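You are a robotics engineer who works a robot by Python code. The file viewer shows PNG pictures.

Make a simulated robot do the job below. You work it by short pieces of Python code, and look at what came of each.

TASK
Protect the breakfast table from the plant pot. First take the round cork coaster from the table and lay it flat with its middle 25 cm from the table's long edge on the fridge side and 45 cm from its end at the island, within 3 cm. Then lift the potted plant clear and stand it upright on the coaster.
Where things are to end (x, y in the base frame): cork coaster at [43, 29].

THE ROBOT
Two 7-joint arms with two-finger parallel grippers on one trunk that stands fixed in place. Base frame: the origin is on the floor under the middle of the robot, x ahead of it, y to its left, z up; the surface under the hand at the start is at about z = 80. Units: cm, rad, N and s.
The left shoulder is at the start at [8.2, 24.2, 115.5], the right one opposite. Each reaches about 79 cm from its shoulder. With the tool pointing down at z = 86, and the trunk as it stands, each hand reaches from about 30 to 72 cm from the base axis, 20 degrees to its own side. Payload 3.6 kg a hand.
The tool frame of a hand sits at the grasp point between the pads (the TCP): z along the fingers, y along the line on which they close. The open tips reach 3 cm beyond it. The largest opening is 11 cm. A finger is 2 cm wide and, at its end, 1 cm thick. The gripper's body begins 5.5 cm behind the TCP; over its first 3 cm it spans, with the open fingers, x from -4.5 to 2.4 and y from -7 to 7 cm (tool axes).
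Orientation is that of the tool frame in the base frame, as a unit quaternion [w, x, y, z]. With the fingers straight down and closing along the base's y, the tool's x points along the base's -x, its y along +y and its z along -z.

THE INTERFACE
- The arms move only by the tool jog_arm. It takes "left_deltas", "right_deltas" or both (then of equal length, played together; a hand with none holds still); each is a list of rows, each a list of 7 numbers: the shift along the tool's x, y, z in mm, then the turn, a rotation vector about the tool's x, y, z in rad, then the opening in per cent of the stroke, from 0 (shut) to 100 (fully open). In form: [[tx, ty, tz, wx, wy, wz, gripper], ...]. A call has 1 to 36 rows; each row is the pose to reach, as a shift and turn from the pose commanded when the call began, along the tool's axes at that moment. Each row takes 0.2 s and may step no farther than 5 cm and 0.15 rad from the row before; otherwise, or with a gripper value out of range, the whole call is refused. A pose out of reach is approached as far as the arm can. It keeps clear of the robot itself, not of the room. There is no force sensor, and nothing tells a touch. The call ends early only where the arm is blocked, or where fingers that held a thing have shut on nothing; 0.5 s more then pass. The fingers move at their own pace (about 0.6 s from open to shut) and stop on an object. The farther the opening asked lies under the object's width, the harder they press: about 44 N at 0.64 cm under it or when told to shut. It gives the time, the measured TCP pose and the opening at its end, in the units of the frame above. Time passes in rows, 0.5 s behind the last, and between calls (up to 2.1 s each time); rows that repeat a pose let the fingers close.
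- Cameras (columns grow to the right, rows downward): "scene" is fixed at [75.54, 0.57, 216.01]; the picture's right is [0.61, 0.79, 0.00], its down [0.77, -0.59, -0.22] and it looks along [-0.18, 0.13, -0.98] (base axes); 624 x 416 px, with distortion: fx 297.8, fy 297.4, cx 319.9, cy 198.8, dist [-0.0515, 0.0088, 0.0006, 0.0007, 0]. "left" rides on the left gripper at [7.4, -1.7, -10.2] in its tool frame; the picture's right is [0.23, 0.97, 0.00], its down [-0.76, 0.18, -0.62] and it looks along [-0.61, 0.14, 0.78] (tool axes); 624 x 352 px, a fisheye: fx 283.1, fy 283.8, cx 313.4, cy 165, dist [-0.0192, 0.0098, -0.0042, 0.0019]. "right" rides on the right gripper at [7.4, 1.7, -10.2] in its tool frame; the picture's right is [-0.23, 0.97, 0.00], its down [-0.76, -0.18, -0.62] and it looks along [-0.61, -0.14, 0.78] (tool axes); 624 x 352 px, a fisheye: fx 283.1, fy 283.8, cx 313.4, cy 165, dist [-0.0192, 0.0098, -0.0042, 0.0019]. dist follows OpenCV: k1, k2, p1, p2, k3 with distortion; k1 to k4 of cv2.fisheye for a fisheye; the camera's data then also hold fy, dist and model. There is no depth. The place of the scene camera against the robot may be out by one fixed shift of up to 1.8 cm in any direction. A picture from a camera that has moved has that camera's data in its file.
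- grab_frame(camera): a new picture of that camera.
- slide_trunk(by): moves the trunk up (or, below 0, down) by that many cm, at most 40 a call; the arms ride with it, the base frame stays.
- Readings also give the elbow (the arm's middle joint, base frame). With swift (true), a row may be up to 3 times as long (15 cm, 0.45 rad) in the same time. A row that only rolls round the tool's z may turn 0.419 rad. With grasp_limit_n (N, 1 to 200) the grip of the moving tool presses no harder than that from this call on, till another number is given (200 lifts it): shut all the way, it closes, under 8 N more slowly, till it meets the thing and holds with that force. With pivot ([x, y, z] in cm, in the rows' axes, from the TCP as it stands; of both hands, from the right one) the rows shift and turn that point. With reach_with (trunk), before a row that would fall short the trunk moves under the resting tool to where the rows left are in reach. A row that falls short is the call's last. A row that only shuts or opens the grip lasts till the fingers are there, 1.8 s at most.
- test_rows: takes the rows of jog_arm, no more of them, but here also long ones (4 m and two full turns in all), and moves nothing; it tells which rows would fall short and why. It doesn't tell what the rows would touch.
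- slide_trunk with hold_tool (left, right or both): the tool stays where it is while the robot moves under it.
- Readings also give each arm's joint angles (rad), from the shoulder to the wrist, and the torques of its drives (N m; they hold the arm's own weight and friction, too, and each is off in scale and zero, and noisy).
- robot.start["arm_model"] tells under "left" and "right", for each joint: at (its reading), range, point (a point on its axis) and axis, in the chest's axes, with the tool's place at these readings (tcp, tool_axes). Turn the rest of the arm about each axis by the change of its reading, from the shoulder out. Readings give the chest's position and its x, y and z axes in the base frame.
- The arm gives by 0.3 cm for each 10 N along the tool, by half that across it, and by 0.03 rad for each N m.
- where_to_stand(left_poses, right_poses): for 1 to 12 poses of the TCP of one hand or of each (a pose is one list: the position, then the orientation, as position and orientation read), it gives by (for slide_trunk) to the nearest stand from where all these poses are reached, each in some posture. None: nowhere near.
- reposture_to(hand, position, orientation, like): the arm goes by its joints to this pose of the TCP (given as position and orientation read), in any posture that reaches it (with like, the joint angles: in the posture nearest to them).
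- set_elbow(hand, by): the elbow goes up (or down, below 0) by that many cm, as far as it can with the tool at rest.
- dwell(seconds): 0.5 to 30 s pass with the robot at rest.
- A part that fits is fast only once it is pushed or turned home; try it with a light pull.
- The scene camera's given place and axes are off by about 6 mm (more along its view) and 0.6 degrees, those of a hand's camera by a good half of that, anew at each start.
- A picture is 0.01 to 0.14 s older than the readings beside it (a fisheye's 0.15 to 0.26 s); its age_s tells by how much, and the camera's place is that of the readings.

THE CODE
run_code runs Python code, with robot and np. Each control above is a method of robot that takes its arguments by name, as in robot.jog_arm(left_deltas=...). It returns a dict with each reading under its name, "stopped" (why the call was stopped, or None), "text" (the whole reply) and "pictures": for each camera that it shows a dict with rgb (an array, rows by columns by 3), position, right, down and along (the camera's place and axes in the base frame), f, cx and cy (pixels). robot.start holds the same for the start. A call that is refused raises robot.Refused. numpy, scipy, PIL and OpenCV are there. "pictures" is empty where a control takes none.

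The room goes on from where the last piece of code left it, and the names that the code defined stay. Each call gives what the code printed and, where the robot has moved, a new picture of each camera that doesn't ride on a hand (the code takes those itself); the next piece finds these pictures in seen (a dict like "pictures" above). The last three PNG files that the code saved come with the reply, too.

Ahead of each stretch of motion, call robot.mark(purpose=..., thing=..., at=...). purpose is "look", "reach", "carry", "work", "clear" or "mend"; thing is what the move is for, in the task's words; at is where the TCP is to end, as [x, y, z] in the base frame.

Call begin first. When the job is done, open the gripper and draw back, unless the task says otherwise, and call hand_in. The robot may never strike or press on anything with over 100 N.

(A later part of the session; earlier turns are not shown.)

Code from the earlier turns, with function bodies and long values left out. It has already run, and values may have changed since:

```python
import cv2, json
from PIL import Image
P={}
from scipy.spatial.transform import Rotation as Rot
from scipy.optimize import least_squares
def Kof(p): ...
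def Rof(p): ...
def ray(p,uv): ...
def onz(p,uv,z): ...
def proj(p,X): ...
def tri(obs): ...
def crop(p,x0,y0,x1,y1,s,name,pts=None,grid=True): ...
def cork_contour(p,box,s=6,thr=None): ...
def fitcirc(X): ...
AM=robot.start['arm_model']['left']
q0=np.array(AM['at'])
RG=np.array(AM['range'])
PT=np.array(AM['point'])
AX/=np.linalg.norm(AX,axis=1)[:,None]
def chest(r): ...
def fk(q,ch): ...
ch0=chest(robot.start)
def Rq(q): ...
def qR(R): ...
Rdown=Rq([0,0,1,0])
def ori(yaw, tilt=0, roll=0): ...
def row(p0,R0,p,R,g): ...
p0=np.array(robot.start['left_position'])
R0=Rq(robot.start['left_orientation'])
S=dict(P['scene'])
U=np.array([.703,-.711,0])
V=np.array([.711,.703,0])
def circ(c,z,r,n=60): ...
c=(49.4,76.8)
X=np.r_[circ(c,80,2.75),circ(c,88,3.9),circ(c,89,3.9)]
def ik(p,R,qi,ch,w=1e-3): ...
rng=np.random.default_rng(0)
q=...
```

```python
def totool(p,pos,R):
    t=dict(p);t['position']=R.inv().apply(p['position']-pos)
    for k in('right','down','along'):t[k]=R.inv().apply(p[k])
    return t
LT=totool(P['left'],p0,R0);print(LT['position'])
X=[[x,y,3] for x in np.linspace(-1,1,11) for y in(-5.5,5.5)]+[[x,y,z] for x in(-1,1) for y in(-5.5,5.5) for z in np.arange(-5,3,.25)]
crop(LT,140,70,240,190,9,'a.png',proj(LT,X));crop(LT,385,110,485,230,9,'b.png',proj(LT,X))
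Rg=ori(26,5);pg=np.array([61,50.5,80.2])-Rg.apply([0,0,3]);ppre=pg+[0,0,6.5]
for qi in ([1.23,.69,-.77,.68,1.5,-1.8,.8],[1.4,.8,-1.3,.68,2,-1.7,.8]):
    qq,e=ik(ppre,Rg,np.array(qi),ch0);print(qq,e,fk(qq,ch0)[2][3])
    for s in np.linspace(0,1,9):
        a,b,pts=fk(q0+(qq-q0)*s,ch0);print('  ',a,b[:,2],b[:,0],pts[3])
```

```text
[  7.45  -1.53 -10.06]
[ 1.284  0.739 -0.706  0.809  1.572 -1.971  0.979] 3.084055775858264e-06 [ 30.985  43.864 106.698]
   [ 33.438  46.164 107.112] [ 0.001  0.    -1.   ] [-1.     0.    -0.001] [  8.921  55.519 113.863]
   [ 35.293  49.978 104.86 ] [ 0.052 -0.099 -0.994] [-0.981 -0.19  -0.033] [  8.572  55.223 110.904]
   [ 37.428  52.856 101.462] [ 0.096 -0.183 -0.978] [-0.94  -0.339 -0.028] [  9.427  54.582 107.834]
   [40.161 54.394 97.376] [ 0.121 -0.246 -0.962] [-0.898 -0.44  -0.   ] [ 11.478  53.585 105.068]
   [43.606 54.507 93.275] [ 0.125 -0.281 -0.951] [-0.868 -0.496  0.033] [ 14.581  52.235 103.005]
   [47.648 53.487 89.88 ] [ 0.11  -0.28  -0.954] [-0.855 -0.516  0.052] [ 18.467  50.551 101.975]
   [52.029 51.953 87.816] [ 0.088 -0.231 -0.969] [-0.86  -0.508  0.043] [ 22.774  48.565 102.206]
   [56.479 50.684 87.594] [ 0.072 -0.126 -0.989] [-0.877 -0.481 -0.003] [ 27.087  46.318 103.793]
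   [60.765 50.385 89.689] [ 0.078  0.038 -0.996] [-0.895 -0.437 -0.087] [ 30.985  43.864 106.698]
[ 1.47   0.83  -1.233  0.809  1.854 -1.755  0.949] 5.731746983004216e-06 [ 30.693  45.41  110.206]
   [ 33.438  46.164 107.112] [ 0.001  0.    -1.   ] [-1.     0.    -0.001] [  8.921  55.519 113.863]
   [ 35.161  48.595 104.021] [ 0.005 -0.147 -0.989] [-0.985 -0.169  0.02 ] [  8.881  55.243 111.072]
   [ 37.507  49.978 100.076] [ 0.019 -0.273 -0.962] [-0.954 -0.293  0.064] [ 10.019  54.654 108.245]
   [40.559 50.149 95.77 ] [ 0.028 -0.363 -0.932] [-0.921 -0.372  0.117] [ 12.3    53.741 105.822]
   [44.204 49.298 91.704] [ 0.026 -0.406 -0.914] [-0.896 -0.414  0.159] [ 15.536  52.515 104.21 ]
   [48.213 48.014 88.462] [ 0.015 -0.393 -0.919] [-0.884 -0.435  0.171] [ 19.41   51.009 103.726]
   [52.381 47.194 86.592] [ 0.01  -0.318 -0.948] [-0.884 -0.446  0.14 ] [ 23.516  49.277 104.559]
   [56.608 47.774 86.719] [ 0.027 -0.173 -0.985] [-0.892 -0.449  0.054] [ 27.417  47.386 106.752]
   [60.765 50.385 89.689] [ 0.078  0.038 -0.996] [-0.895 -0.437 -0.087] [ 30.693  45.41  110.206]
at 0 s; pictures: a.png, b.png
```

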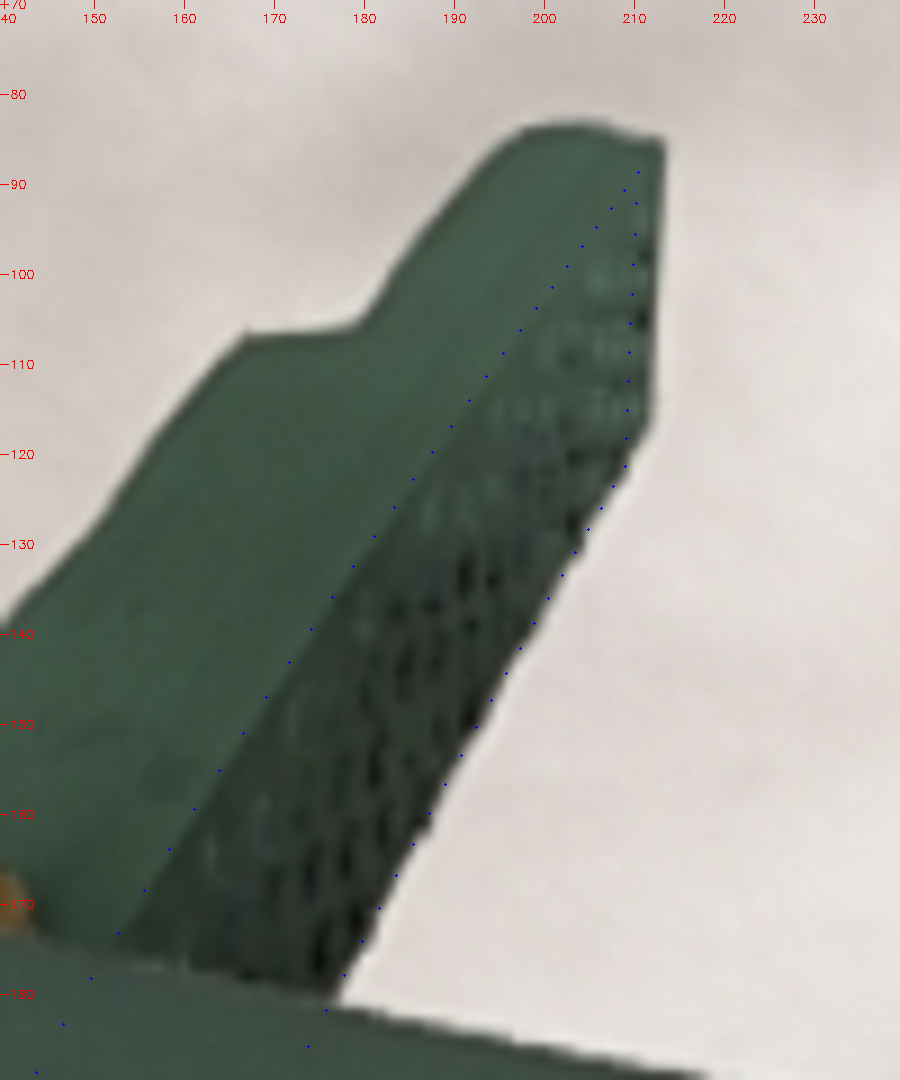

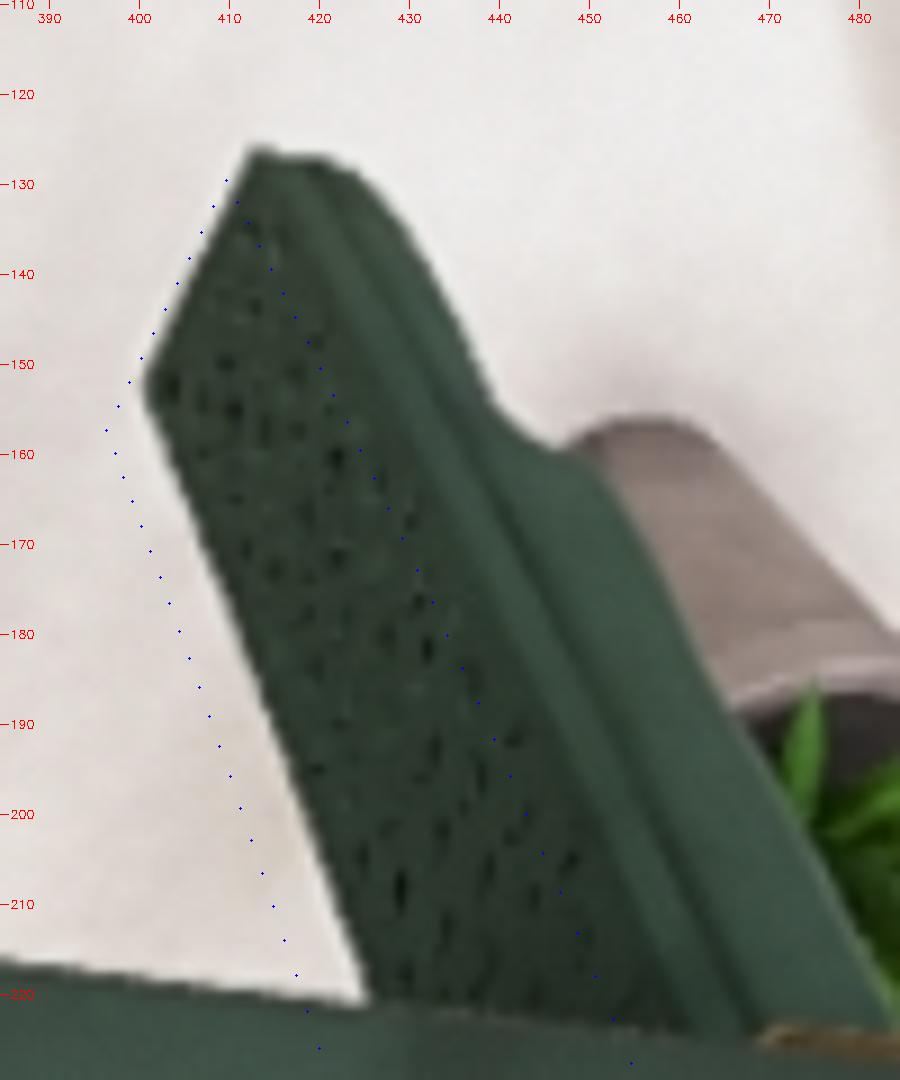

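```python
ppre=pg+[0,0,8]
qq,e=ik(ppre,Rg,np.array([1.3,.72,-.7,.8,1.55,-1.95,.95]),ch0);print(qq,e)
print(min(fk(q0+(qq-q0)*s,ch0)[0][2] for s in np.linspace(0,1,20)))
robot.mark(purpose='reach',thing='cork coaster',at=pg.tolist())
r=robot.reposture_to(hand='left',position=ppre.tolist(),orientation=qR(Rg),like=qq.tolist())
print(r['text'])
g=robot.grab_frame(camera='left');L1=g['pictures']['left'];r1=r
print({k:v for k,v in L1.items() if k!='rgb'})
Image.fromarray(L1['rgb']).resize((1248,704),Image.LANCZOS).save('l.png')
```

```text
[ 1.311  0.752 -0.723  0.826  1.609 -2.011  1.009] 3.348645501360737e-06
88.63736129808512
t: 3.3
left_position: [60.99, 50.41, 91.05]
left_orientation: [0.041, -0.224, 0.974, 0.009]
left_gripper_width: 11.01
left_joint angles: [1.307, 0.744, -0.695, 0.819, 1.593, -2.025, 1.005]
left_joint torques: [15.44, 4.33, 4.22, 4.08, 0.01, 0.08, 0.04]
left_elbow: [31.15, 43.85, 107.27]
right_position: [41.07, 1.68, 104.51]
right_orientation: [-0.001, -0.001, 1.0, 0.001]
right_gripper_width: 11.0
right_joint angles: [1.977, 0.187, -1.557, 1.768, -1.96, 1.927, -2.18]
right_joint torques: [15.29, 0.63, 7.21, -0.65, 0.15, 0.12, 0.15]
right_elbow: [38.93, -27.37, 122.44]
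trunk travel left (down, up): [-27.2, 49.1]
chest position: [6.35, 0.1, 115.83]
chest axes: [[0.9845, 0.0, -0.1753], [0.0, 1.0, -0.0003], [0.1753, 0.0002, 0.9845]]
{'position': array([ 54.25,  45.33, 100.53]), 'right': array([-0.63 ,  0.776, -0.021]), 'down': array([0.556, 0.47 , 0.686]), 'along': array([ 0.543,  0.42 , -0.727]), 'f': 283.1, 'cx': 313.4, 'cy': 165.0, 'fy': 283.8, 'dist': array([-0.019,  0.01 , -0.004,  0.002]), 'model': 'fisheye', 'age_s': 0.249}
at 3 s; pictures: scene, l.png
```

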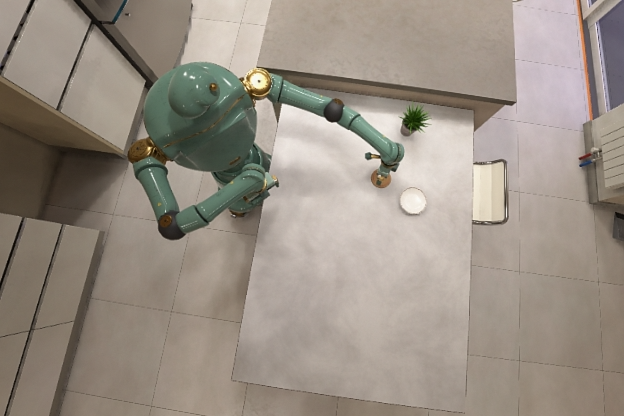

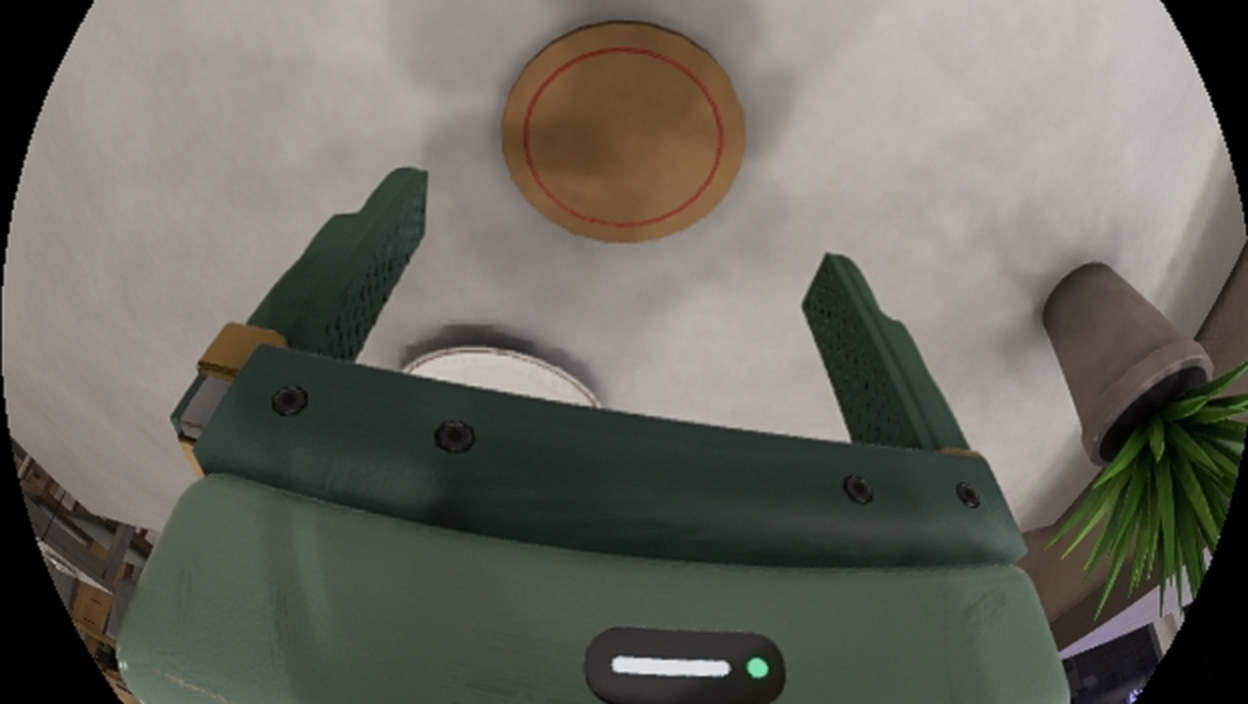

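```python
from scipy.ndimage import map_coordinates
def pose(r): return np.array(r['left_position']),Rq(r['left_orientation'])
def ring_pts(p,c,z,r0,n=72,w=.55):
    a=p['rgb'].astype(float);m=(a[...,0]-a[...,1])/(a[...,0]+a[...,1]+1);cork=(a[...,0]-a[...,2])
    out=[]
    for t in np.linspace(0,2*np.pi,n,endpoint=False):
        rr=np.linspace(r0-w,r0+w,45);X=np.c_[c[0]+rr*np.cos(t),c[1]+rr*np.sin(t),np.full(45,z)]
        uv=proj(p,X);v=map_coordinates(m,uv[:,::-1].T,order=1);k=map_coordinates(cork,uv[:,::-1].T,order=1)
        if k.min()<20: continue
        v=v-np.median(v);v=np.clip(v-.4*v.max(),0,None)
        out.append((uv*v[:,None]).sum(0)/v.sum())
    return np.array(out)
ct1=cork_contour(L1,(240,2,385,130));f1=fitcirc(onz(L1,ct1,80.6));print(f1)
rp0=ring_pts(P['left'],(61.0,50.58),80.6,3.7);rp1=ring_pts(L1,f1[0][:2],80.6,3.75)
print(len(rp0),len(rp1))
for z in (80,80.3,80.6,81): print(z,fitcirc(onz(P['left'],rp0,z)),fitcirc(onz(L1,rp1,z)))
def corr(p,d):
    t=dict(p);R=Rof(p);t['position']=p['position']+R@d[:3];R=R@Rot.from_rotvec(d[3:6]).as_matrix()
    t['right'],t['down'],t['along']=R.T;return t
FX=np.array([[1,-5.5,3],[-1,-5.5,3],[1,5.5,3],[-1,5.5,3]]);FU=np.array([[213.4,84.6],[212,117],[412.4,125.4],[400.2,152.3]])
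LT1=totool(L1,*pose(r1));print(LT1['position'],LT1['along'],LT['along'])
def res(x):
    d=x[:6];c=x[6:8];z=x[8];rr=x[9]
    o=[d[:3]/.25,d[3:]/.005,((proj(corr(LT,d),FX+[0,0,x[10]])-FU)/.6).ravel(),[x[10]/.05]]
    for p,rp,s in((P['left'],rp0,.5),(L1,rp1,.3)):
        o.append((np.linalg.norm(onz(corr(p,d),rp,z)[:,:2]-c,axis=1)-rr)/s)
    return np.concatenate(o)
f=least_squares(res,[0]*6+[61,50.5,80.6,3.7,0]);D=f.x[:6]
print(f.x,np.sqrt(np.diag(np.linalg.inv(f.jac.T@f.jac))),f.fun[:15])
print('outer',fitcirc(onz(corr(L1,D),ct1,f.x[8])))
crop(L1,240,0,385,130,7,'a.png');crop(L1,505,120,624,320,6,'b.png')
```

```text
(array([61.59 , 50.522,  4.663]), np.float64(0.01220204996517582))
57 72
80 (array([61.873, 50.71 ,  3.801]), np.float64(0.02378275655025197)) (array([61.863, 50.691,  3.849]), np.float64(0.005957710232345148))
80.3 (array([61.584, 50.66 ,  3.77 ]), np.float64(0.023531313189403047)) (array([61.752, 50.613,  3.793]), np.float64(0.00586994959911058))
80.6 (array([61.295, 50.61 ,  3.739]), np.float64(0.02328086431836285)) (array([61.641, 50.535,  3.737]), np.float64(0.005782216671241347))
81 (array([60.909, 50.543,  3.698]), np.float64(0.02294849834052437)) (array([61.492, 50.43 ,  3.662]), np.float64(0.005665284622902611))
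[  7.458  -1.633 -10.14 ] [-0.608  0.142  0.781] [-0.607  0.141  0.782]
[-0.209  0.151  0.031 -0.006  0.001  0.003 62.031 50.623 80.463  3.784  0.002] [0.058 0.069 0.061 0.004 0.003 0.003 0.117 0.089 0.312 0.054 0.049] [-0.836  0.605  0.123 -1.122  0.185  0.637  0.322 -0.597 -0.034  0.251  0.639 -0.508 -1.227  1.07   0.037]
outer (array([61.986, 50.626,  4.733]), np.float64(0.01361340410931211))
at 3 s; pictures: a.png, b.png
```

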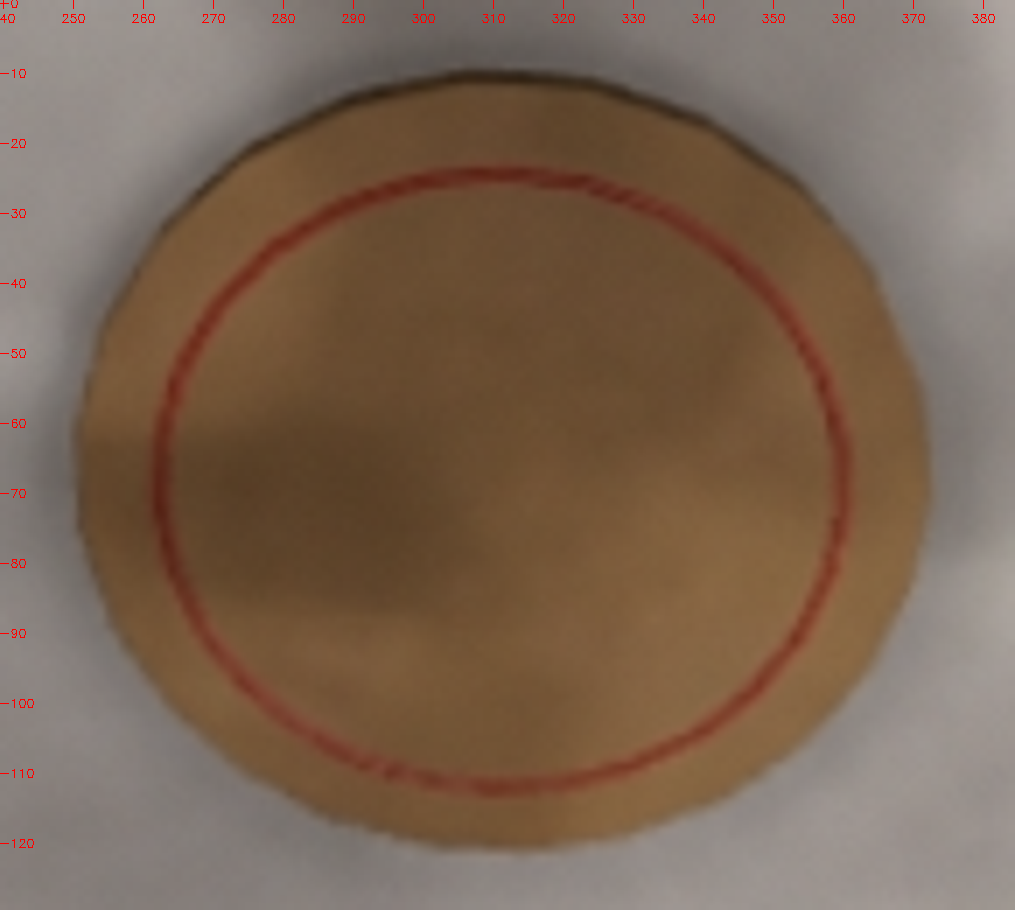

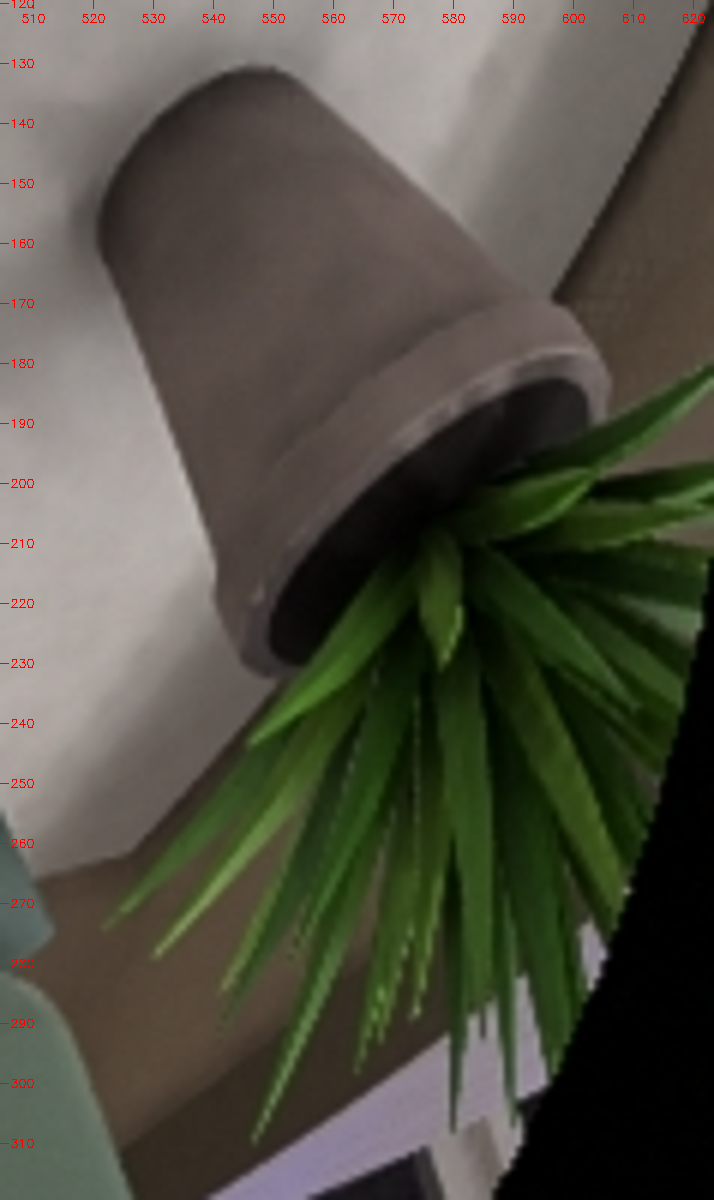

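```python
base1=np.array([(521.2,158),(521.8,152),(525,145),(530,138.7),(535,134.7),(540,131.9),(546,130.4),(551,131)])
rim1=np.array([(545.5,227),(547.3,219),(553,208.5),(561,198.5),(570,190),(580,182.7),(590,178),(598,177),(603,178.5)])
base0=np.array([(448.5,158.2),(452,156.3),(456,155.6),(460,156.2),(463,157.8)])
rim0=np.array([(467,187.3),(472,184.4),(478,182.6),(484,182.7),(488.5,184.7),(492,190)])
def res2(x):
    d=x[:6];c=x[11:13];zb,rb,zr,rr=x[13:17]
    o=[res(x[:11]),[(x[8]-zb-.6)/.1]]
    for p,b,rm,s in((P['left'],base0,rim0,.3),(L1,base1,rim1,.25)):
        pc=corr(p,d)
        o.append((np.linalg.norm(onz(pc,b,zb)[:,:2]-c,axis=1)-rb)/s)
        o.append((np.linalg.norm(onz(pc,rm,zr)[:,:2]-c,axis=1)-rr)/s)
    return np.concatenate(o)
f2=least_squares(res2,[*f.x,49.5,76.3,80,2.7,89,3.9])
print(f2.x,np.sqrt(np.diag(np.linalg.inv(f2.jac.T@f2.jac))))
x=f2.x;X=np.r_[circ(x[11:13],x[13],x[14]),circ(x[11:13],x[15],x[16]),circ(x[11:13],x[15]-1.3,x[16])]
crop(L1,505,120,624,320,6,'b.png',proj(corr(L1,x[:6]),X))
pc,Rc=ppre.copy(),Rg
for tilt in(3,4,5,6,7,8):
    R=ori(26,tilt);p=np.array([62,50.6,80.1])-R.apply([0,0,3])
    print(tilt,ik(p,R,qq,chest(r))[0],robot.test_rows(left_deltas=[row(pc,Rc,p,R,100)])['text'])
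```

```text
[-0.225  0.195  0.04  -0.003  0.002  0.004 62.093 50.67  80.233  3.817  0.003 50.431 76.857 79.618  2.813 88.616  4.203] [0.054 0.059 0.061 0.003 0.003 0.003 0.1   0.078 0.245 0.046 0.049 0.105 0.269 0.249 0.161 0.17  0.123]
3 [ 1.407  0.553 -0.918  0.281  1.528 -1.633  0.618] every row is in reach
4 [ 1.351  0.609 -0.888  0.432  1.523 -1.661  0.699] every row is in reach
5 [ 1.312  0.638 -0.85   0.519  1.502 -1.672  0.741] every row is in reach
6 [ 1.279  0.66  -0.818  0.587  1.482 -1.677  0.772] every row is in reach
7 [ 1.254  0.681 -0.811  0.644  1.477 -1.671  0.797] every row is in reach
8 [ 1.23   0.698 -0.796  0.695  1.465 -1.666  0.818] every row is in reach
at 3 s; pictures: scene, b.png
```

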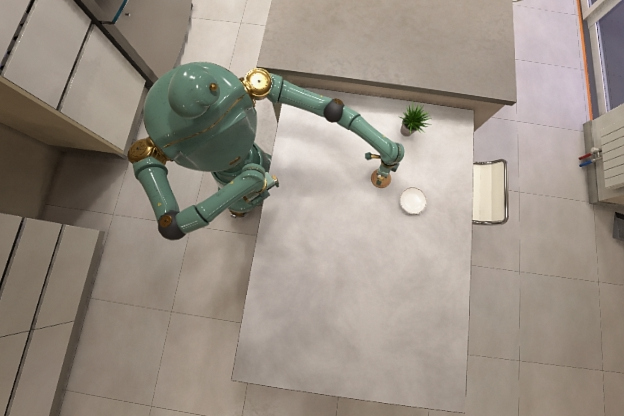

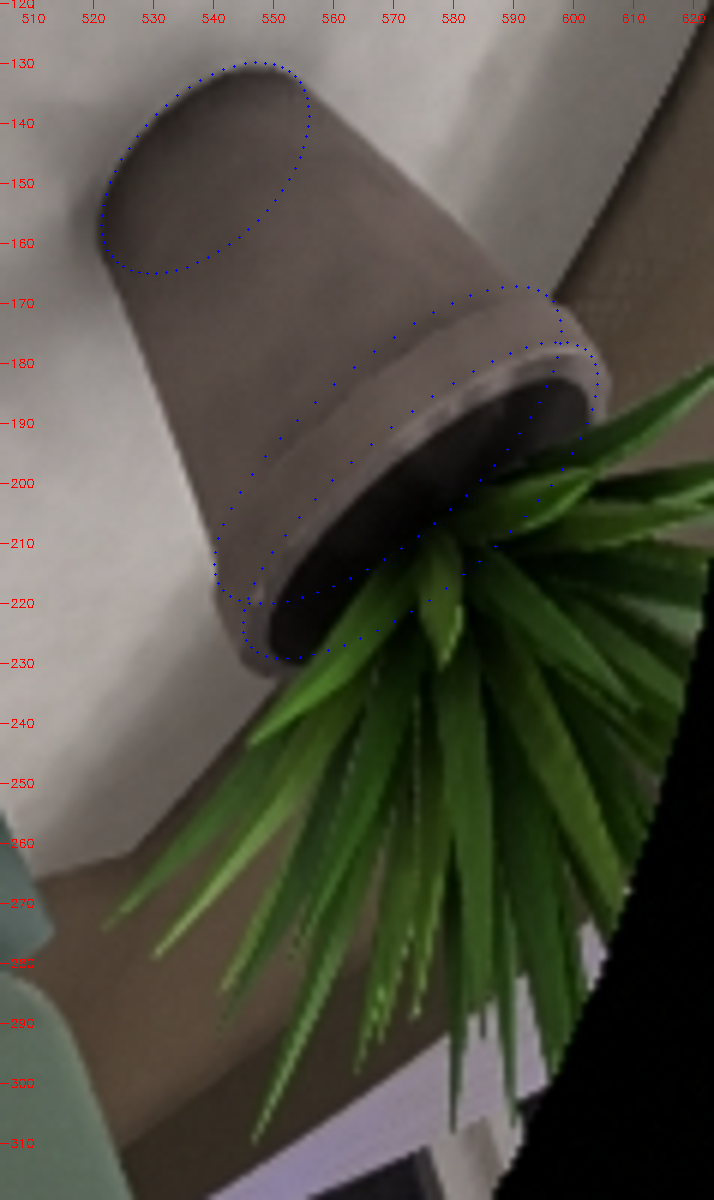

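```python
from scipy.spatial.transform import Slerp
def ease(n): 
    s=np.arange(1,n+1)/n;return .5-.5*np.cos(np.pi*s)
def line(pa,Ra,pb,Rb,n,g):
    sl=Slerp([0,1],Rot.concatenate([Ra,Rb]))
    return [(np.array(pa)+(np.array(pb)-np.array(pa))*s,sl(min(s,1)),g) for s in ease(n)]
def rows(path): return [row(pc,Rc,p,R,g) for p,R,g in path]
def show(r):
    print('stopped',r['stopped'],'t',r['t'])
    for k in('left_position','left_orientation','left_gripper_width','left_joint angles','left_joint torques','left_elbow','chest position'):print(' ',k,r[k])
def go(path,**kw):
    global pc,Rc,r
    r=robot.jog_arm(left_deltas=rows(path),**kw)
    pc,Rc=np.array(path[-1][0],float),path[-1][1]
    show(r);print('  aim',pc,'err',np.array(r['left_position'])-pc,(Rc.inv()*Rq(r['left_orientation'])).as_rotvec())
    if r['stopped']: print(r['text'])
    return r
def look(name='l.png'):
    p=robot.grab_frame(camera='left')['pictures']['left']
    Image.fromarray(p['rgb']).resize((1248,704),Image.LANCZOS).save(name);return p
p1=np.array([62.0,50.63,81.1])-Rg.apply([0,0,3])
robot.mark(purpose='reach',thing='cork coaster',at=(p1-[0,0,1.1]).tolist())
go(line(pc,Rc,p1,Rg,6,100));r2=r
L2=look()
```

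```text
stopped None t 5.3
  left_position [61.77, 50.55, 84.05]
  left_orientation [0.041, -0.224, 0.974, 0.009]
  left_gripper_width 11.01
  left_joint angles [1.293, 0.632, -0.719, 0.55, 1.424, -1.744, 0.764]
  left_joint torques [16.23, 4.16, 3.11, 4.02, 0.01, -0.04, 0.0]
  left_elbow [32.9, 41.24, 105.83]
  chest position [6.34, 0.09, 115.83]
  aim [61.765 50.515 84.089] err [ 0.005  0.035 -0.039] [0.001 0.003 0.002]
at 5 s; pictures: scene, l.png
```

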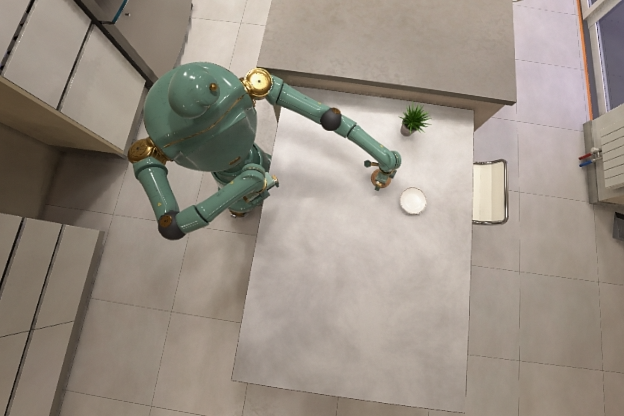

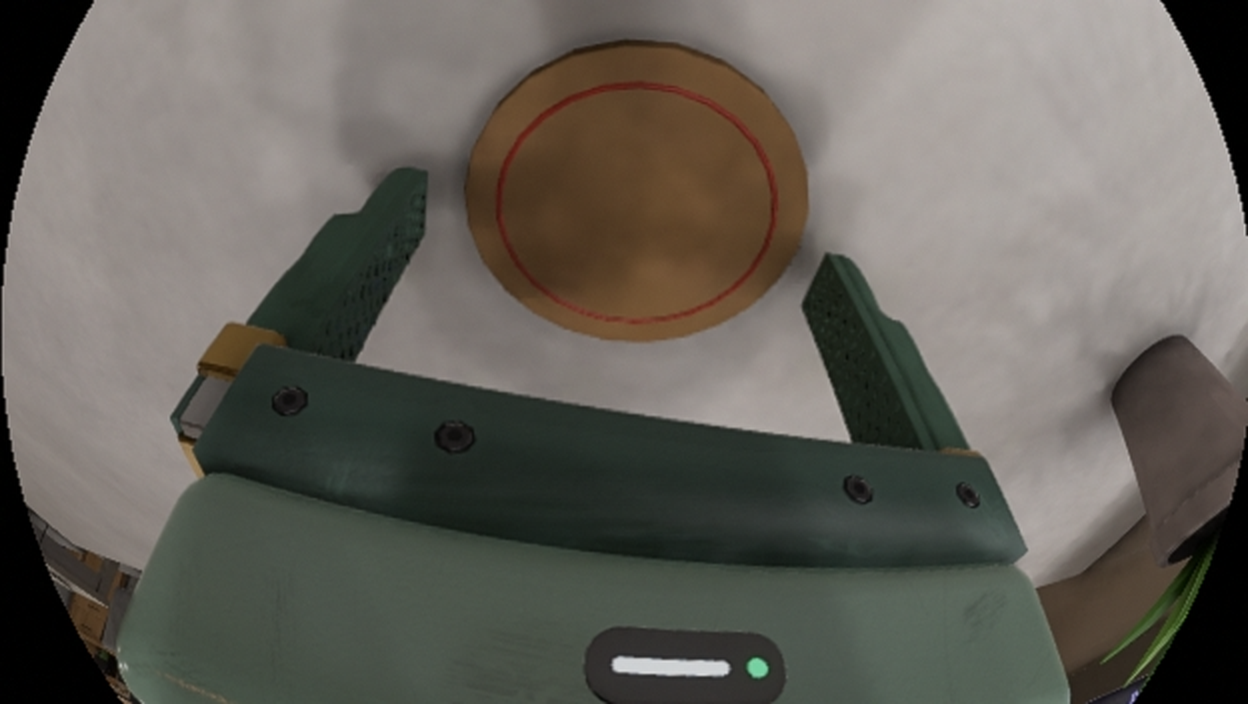

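```python
ct2=cork_contour(L2,(225,10,412,180));fc=fitcirc(onz(L2,ct2,80.4));print(fc)
rp2=ring_pts(L2,fc[0][:2],80.4,3.78)
for z in (80,80.2,80.4,80.6): print(z,[fitcirc(onz(corr(p,D),rp,z))[0] for p,rp in((P['left'],rp0),(L1,rp1),(L2,rp2))])
def res3(x):
    d=x[:6];c=x[6:8];z=x[8];rr=x[9]
    o=[d[:3]/.25,d[3:]/.005,((proj(corr(LT,d),FX+[0,0,x[10]])-FU)/1).ravel(),[x[10]/.05]]
    for i,(p,rp,s) in enumerate(((P['left'],rp0,.15),(L1,rp1,.05),(L2,rp2,.05))):
        e=x[11+6*i:17+6*i];o+=[e[:3]/.06,e[3:]/.0015]
        o.append((np.linalg.norm(onz(corr(p,d+e),rp,z)[:,:2]-c,axis=1)-rr)/s)
    return np.concatenate(o)
f3=least_squares(res3,[*f.x]+[0]*18);print(f3.x[:11],np.sqrt(np.diag(np.linalg.inv(f3.jac.T@f3.jac)))[:11],f3.cost)
D=f3.x[:6];x=f3.x;Lc=corr(L2,D+x[23:29]);fo=fitcirc(onz(Lc,ct2,x[8]));print(fo)
X=np.r_[circ(x[6:8],x[8],x[9]/.8,150),circ(x[6:8],x[8]-.6,x[9]/.8,150)]
crop(L2,260,5,360,55,12,'a.png',proj(Lc,X))
crop(P['left'],270,160,335,200,18,'b.png',proj(corr(P['left'],D+x[11:17]),X))
```

```text
(array([61.438, 50.442,  4.722]), np.float64(0.028976358785571144))
80 [array([62.504, 50.66 ,  3.835]), array([62.21, 50.76,  3.88]), array([62.051, 50.672,  3.949])]
80.2 [array([62.309, 50.626,  3.815]), array([62.135, 50.707,  3.842]), array([61.953, 50.592,  3.891])]
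80.4 [array([62.115, 50.592,  3.794]), array([62.06 , 50.653,  3.805]), array([61.855, 50.513,  3.833])]
80.6 [array([61.92 , 50.558,  3.773]), array([61.985, 50.6  ,  3.767]), array([61.757, 50.433,  3.775])]
[-0.158  0.184  0.033 -0.003 -0.002  0.003 61.743 50.432 80.799  3.718  0.002] [0.055 0.057 0.084 0.003 0.003 0.003 0.084 0.067 0.145 0.025 0.049] 32.22996007980807
(array([61.67 , 50.408,  4.637]), np.float64(0.03188243656014578))
at 5 s; pictures: a.png, b.png
```

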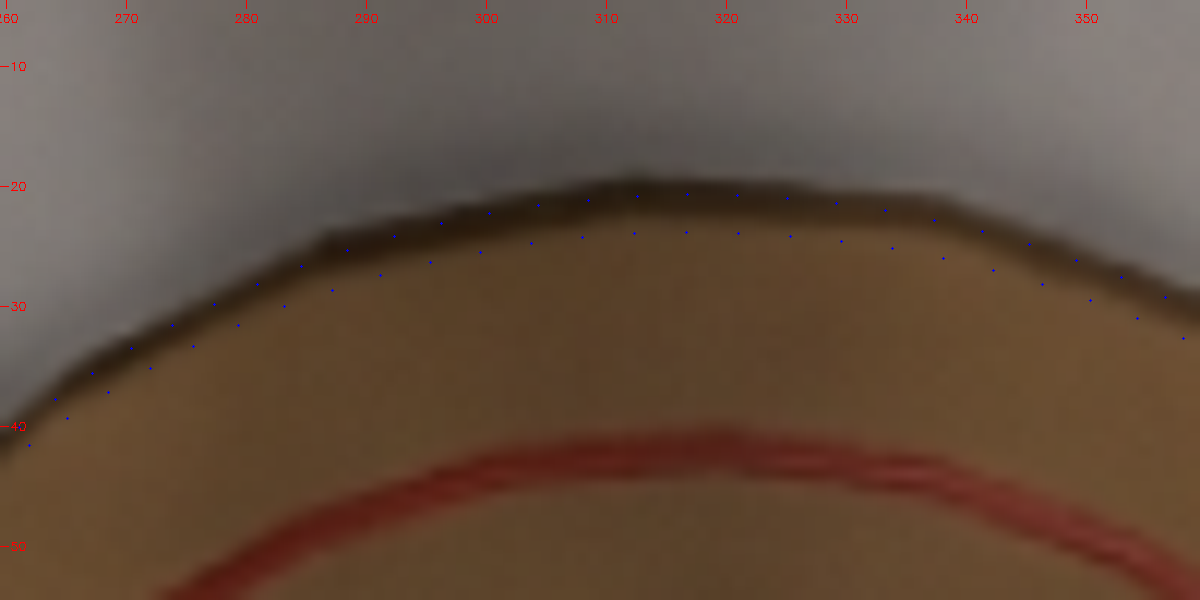

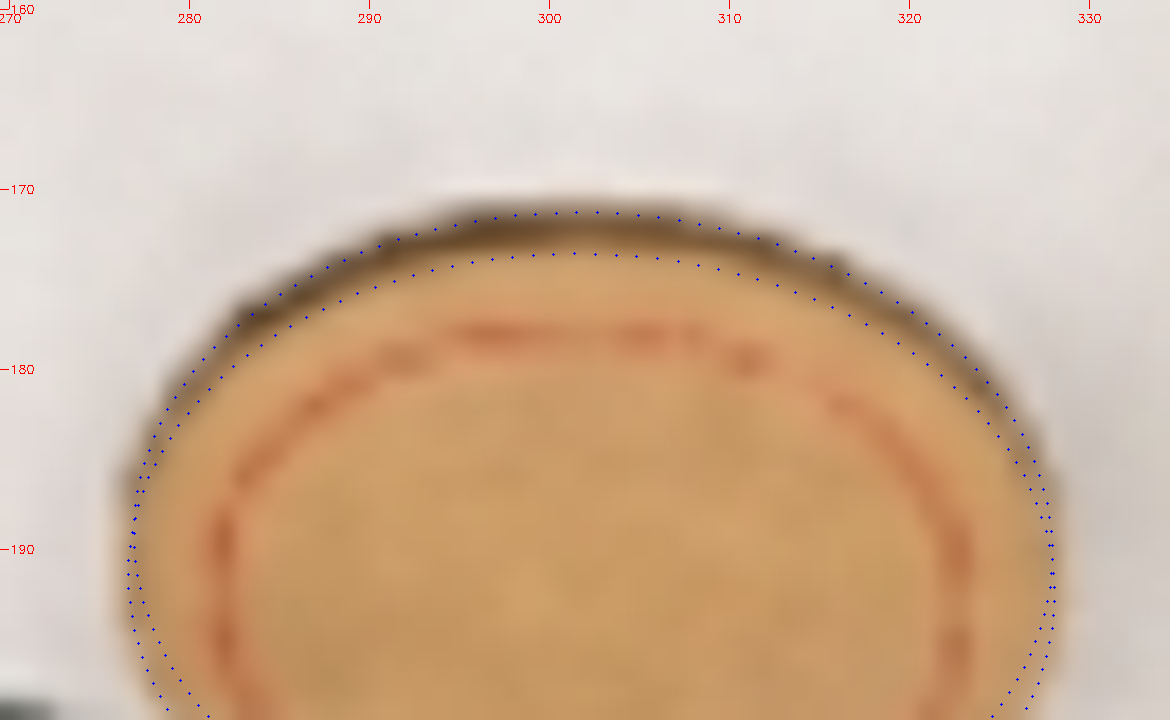

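```python
cC=np.array([61.75,50.47,80.17])
pg=cC-Rg.apply([0,0,3])
robot.mark(purpose='reach',thing='cork coaster',at=pg.tolist())
go(line(pc,Rc,pg,Rg,3,100)+[(pg,Rg,0)],grasp_limit_n=16)
L3=look();r3=r
```

```text
stopped None t 8.1
  left_position [61.53, 50.42, 83.21]
  left_orientation [0.04, -0.226, 0.973, 0.012]
  left_gripper_width 9.45
  left_joint angles [1.267, 0.639, -0.716, 0.576, 1.421, -1.735, 0.773]
  left_joint torques [16.3, 3.29, 3.24, 3.47, -0.07, 0.01, -0.01]
  left_elbow [32.6, 41.11, 105.39]
  chest position [6.35, 0.09, 115.83]
  aim [61.515 50.355 83.159] err [0.015 0.065 0.051] [-0.006  0.004 -0.002]
at 8 s; pictures: scene, l.png
```

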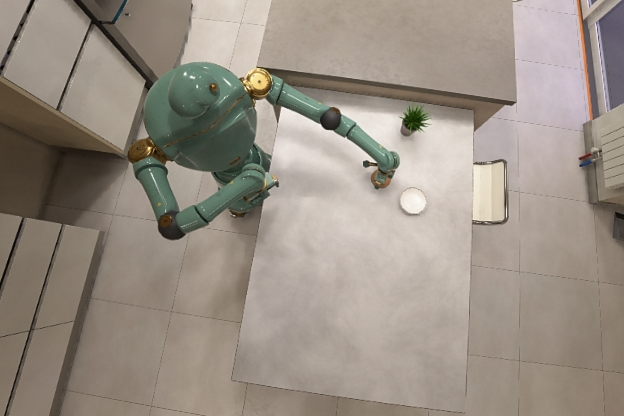

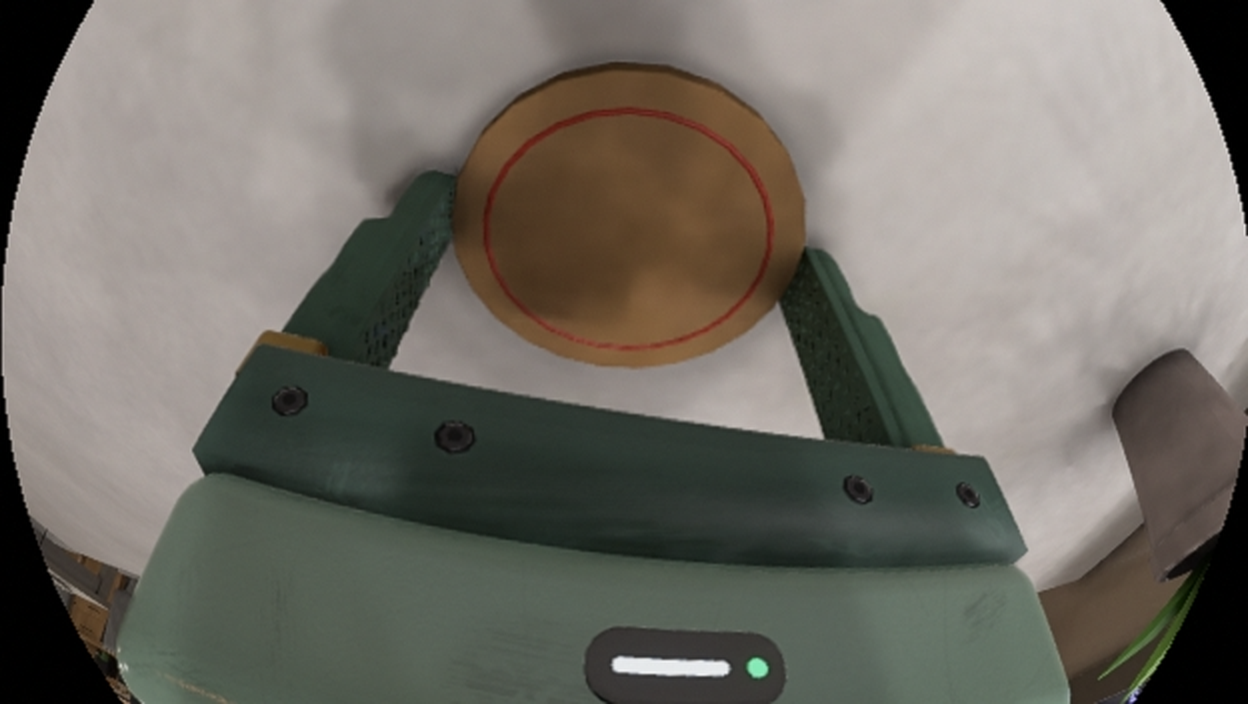

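```python
from scipy.interpolate import PchipInterpolator
def sm(x): x=np.clip(x,0,1);return x*x*(3-2*x)
def simq(path,q,ch):
    out=[]
    for p,R,g in path:
        q,e=ik(np.array(p),R,q,ch,w=.05);out.append((q,e,fk(q,ch)[2]))
    return out
G=np.array([42.9,29.3,80.15])
n=18;path=[]
for s in np.arange(1,n+1)/n:
    h=sm((s-.1)/.72);R=ori(26-26*h,5)
    c=cC+(G-cC)*h+[0,0,6*sm(s/.36)*sm((1-s)/.42)]
    path.append((c-R.apply([0,0,3]),R,0))
print(robot.test_rows(left_deltas=rows(path))['text'])
for (p,R,g),(q,e,pts) in zip(path,simq(path,np.array(r['left_joint angles']),chest(r))): print(p,q,round(e,2),pts[3])
```

```text
every row is in reach
[61.515 50.355 83.543] [ 1.265  0.642 -0.714  0.588  1.426 -1.742  0.782] 0.0 [ 32.431  41.403 105.349]
[61.502 50.34  84.52 ] [ 1.267  0.656 -0.708  0.624  1.443 -1.78   0.813] 0.0 [ 32.232  41.779 105.52 ]
[61.059 49.847 85.825] [ 1.24   0.696 -0.699  0.742  1.492 -1.854  0.891] 0.0 [ 31.327  42.813 105.261]
[60.066 48.741 87.193] [ 1.195  0.754 -0.695  0.912  1.57  -1.94   0.998] 0.0 [ 29.897  44.231 104.821]
[58.627 47.137 88.36 ] [ 1.148  0.816 -0.701  1.093  1.657 -2.011  1.106] 0.0 [ 28.294  45.686 104.522]
[56.848 45.153 89.06 ] [ 1.1    0.877 -0.714  1.269  1.735 -2.051  1.2  ] 0.0 [ 26.674  47.018 104.368]
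[54.831 42.905 89.152] [ 1.05   0.931 -0.728  1.433  1.787 -2.061  1.274] 0.0 [ 25.13   48.119 104.231]
[52.682 40.508 89.149] [ 1.007  0.978 -0.744  1.587  1.823 -2.06   1.338] 0.0 [ 23.8    49.005 104.231]
[50.504 38.079 89.147] [ 0.973  1.014 -0.761  1.727  1.846 -2.057  1.397] 0.0 [ 22.76   49.661 104.305]
[48.402 35.733 89.145] [ 0.949  1.039 -0.779  1.85   1.86  -2.056  1.452] 0.0 [ 22.035  50.088 104.368]
[46.479 33.588 89.049] [ 0.931  1.052 -0.798  1.954  1.864 -2.057  1.501] 0.0 [ 21.591  50.3   104.324]
[44.839 31.758 88.48 ] [ 0.908  1.053 -0.815  2.032  1.848 -2.05   1.534] 0.0 [ 21.298  50.298 103.978]
[43.587 30.359 87.542] [ 0.878  1.045 -0.83   2.083  1.814 -2.037  1.551] 0.0 [ 21.069  50.151 103.405]
[42.825 29.509 86.4  ] [ 0.845  1.034 -0.84   2.105  1.771 -2.017  1.55 ] 0.0 [ 20.842  49.945 102.745]
[42.639 29.3   85.223] [ 0.815  1.024 -0.842  2.099  1.726 -1.991  1.531] 0.0 [ 20.602  49.757 102.147]
[42.639 29.3   84.176] [ 0.789  1.015 -0.841  2.084  1.688 -1.966  1.508] 0.0 [ 20.392  49.591 101.65 ]
[42.639 29.3   83.426] [ 0.772  1.008 -0.842  2.073  1.661 -1.948  1.492] 0.0 [ 20.245  49.466 101.296]
[42.639 29.3   83.139] [ 0.765  1.005 -0.842  2.069  1.651 -1.941  1.486] 0.0 [ 20.19   49.416 101.162]
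at 8 s; pictures: scene
```

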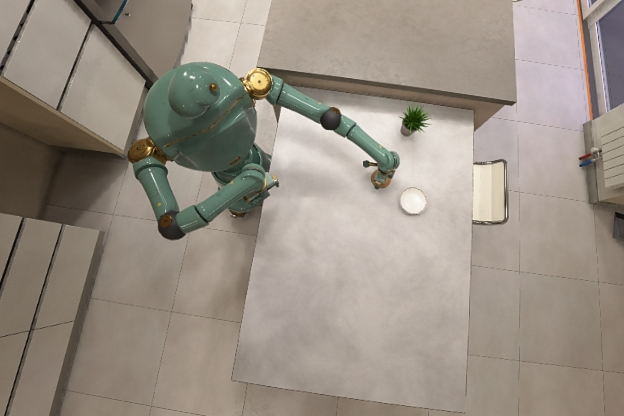

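```python
robot.mark(purpose='carry',thing='cork coaster',at=path[-1][0].tolist())
go(path)
L4=look();r4=r
```

```text
stopped None t 12.0
  left_position [42.71, 29.36, 83.25]
  left_orientation [0.044, -0.001, 0.999, 0.001]
  left_gripper_width 9.45
  left_joint angles [0.749, 0.998, -0.822, 2.068, 1.653, -1.958, 1.489]
  left_joint torques [8.13, 5.0, 5.58, 3.36, -0.18, 0.13, 0.03]
  left_elbow [20.24, 49.01, 100.89]
  chest position [6.32, -0.03, 115.9]
  aim [42.639 29.3   83.139] err [0.071 0.06  0.111] [-0.002 -0.001 -0.002]
at 12 s; pictures: scene, l.png
```

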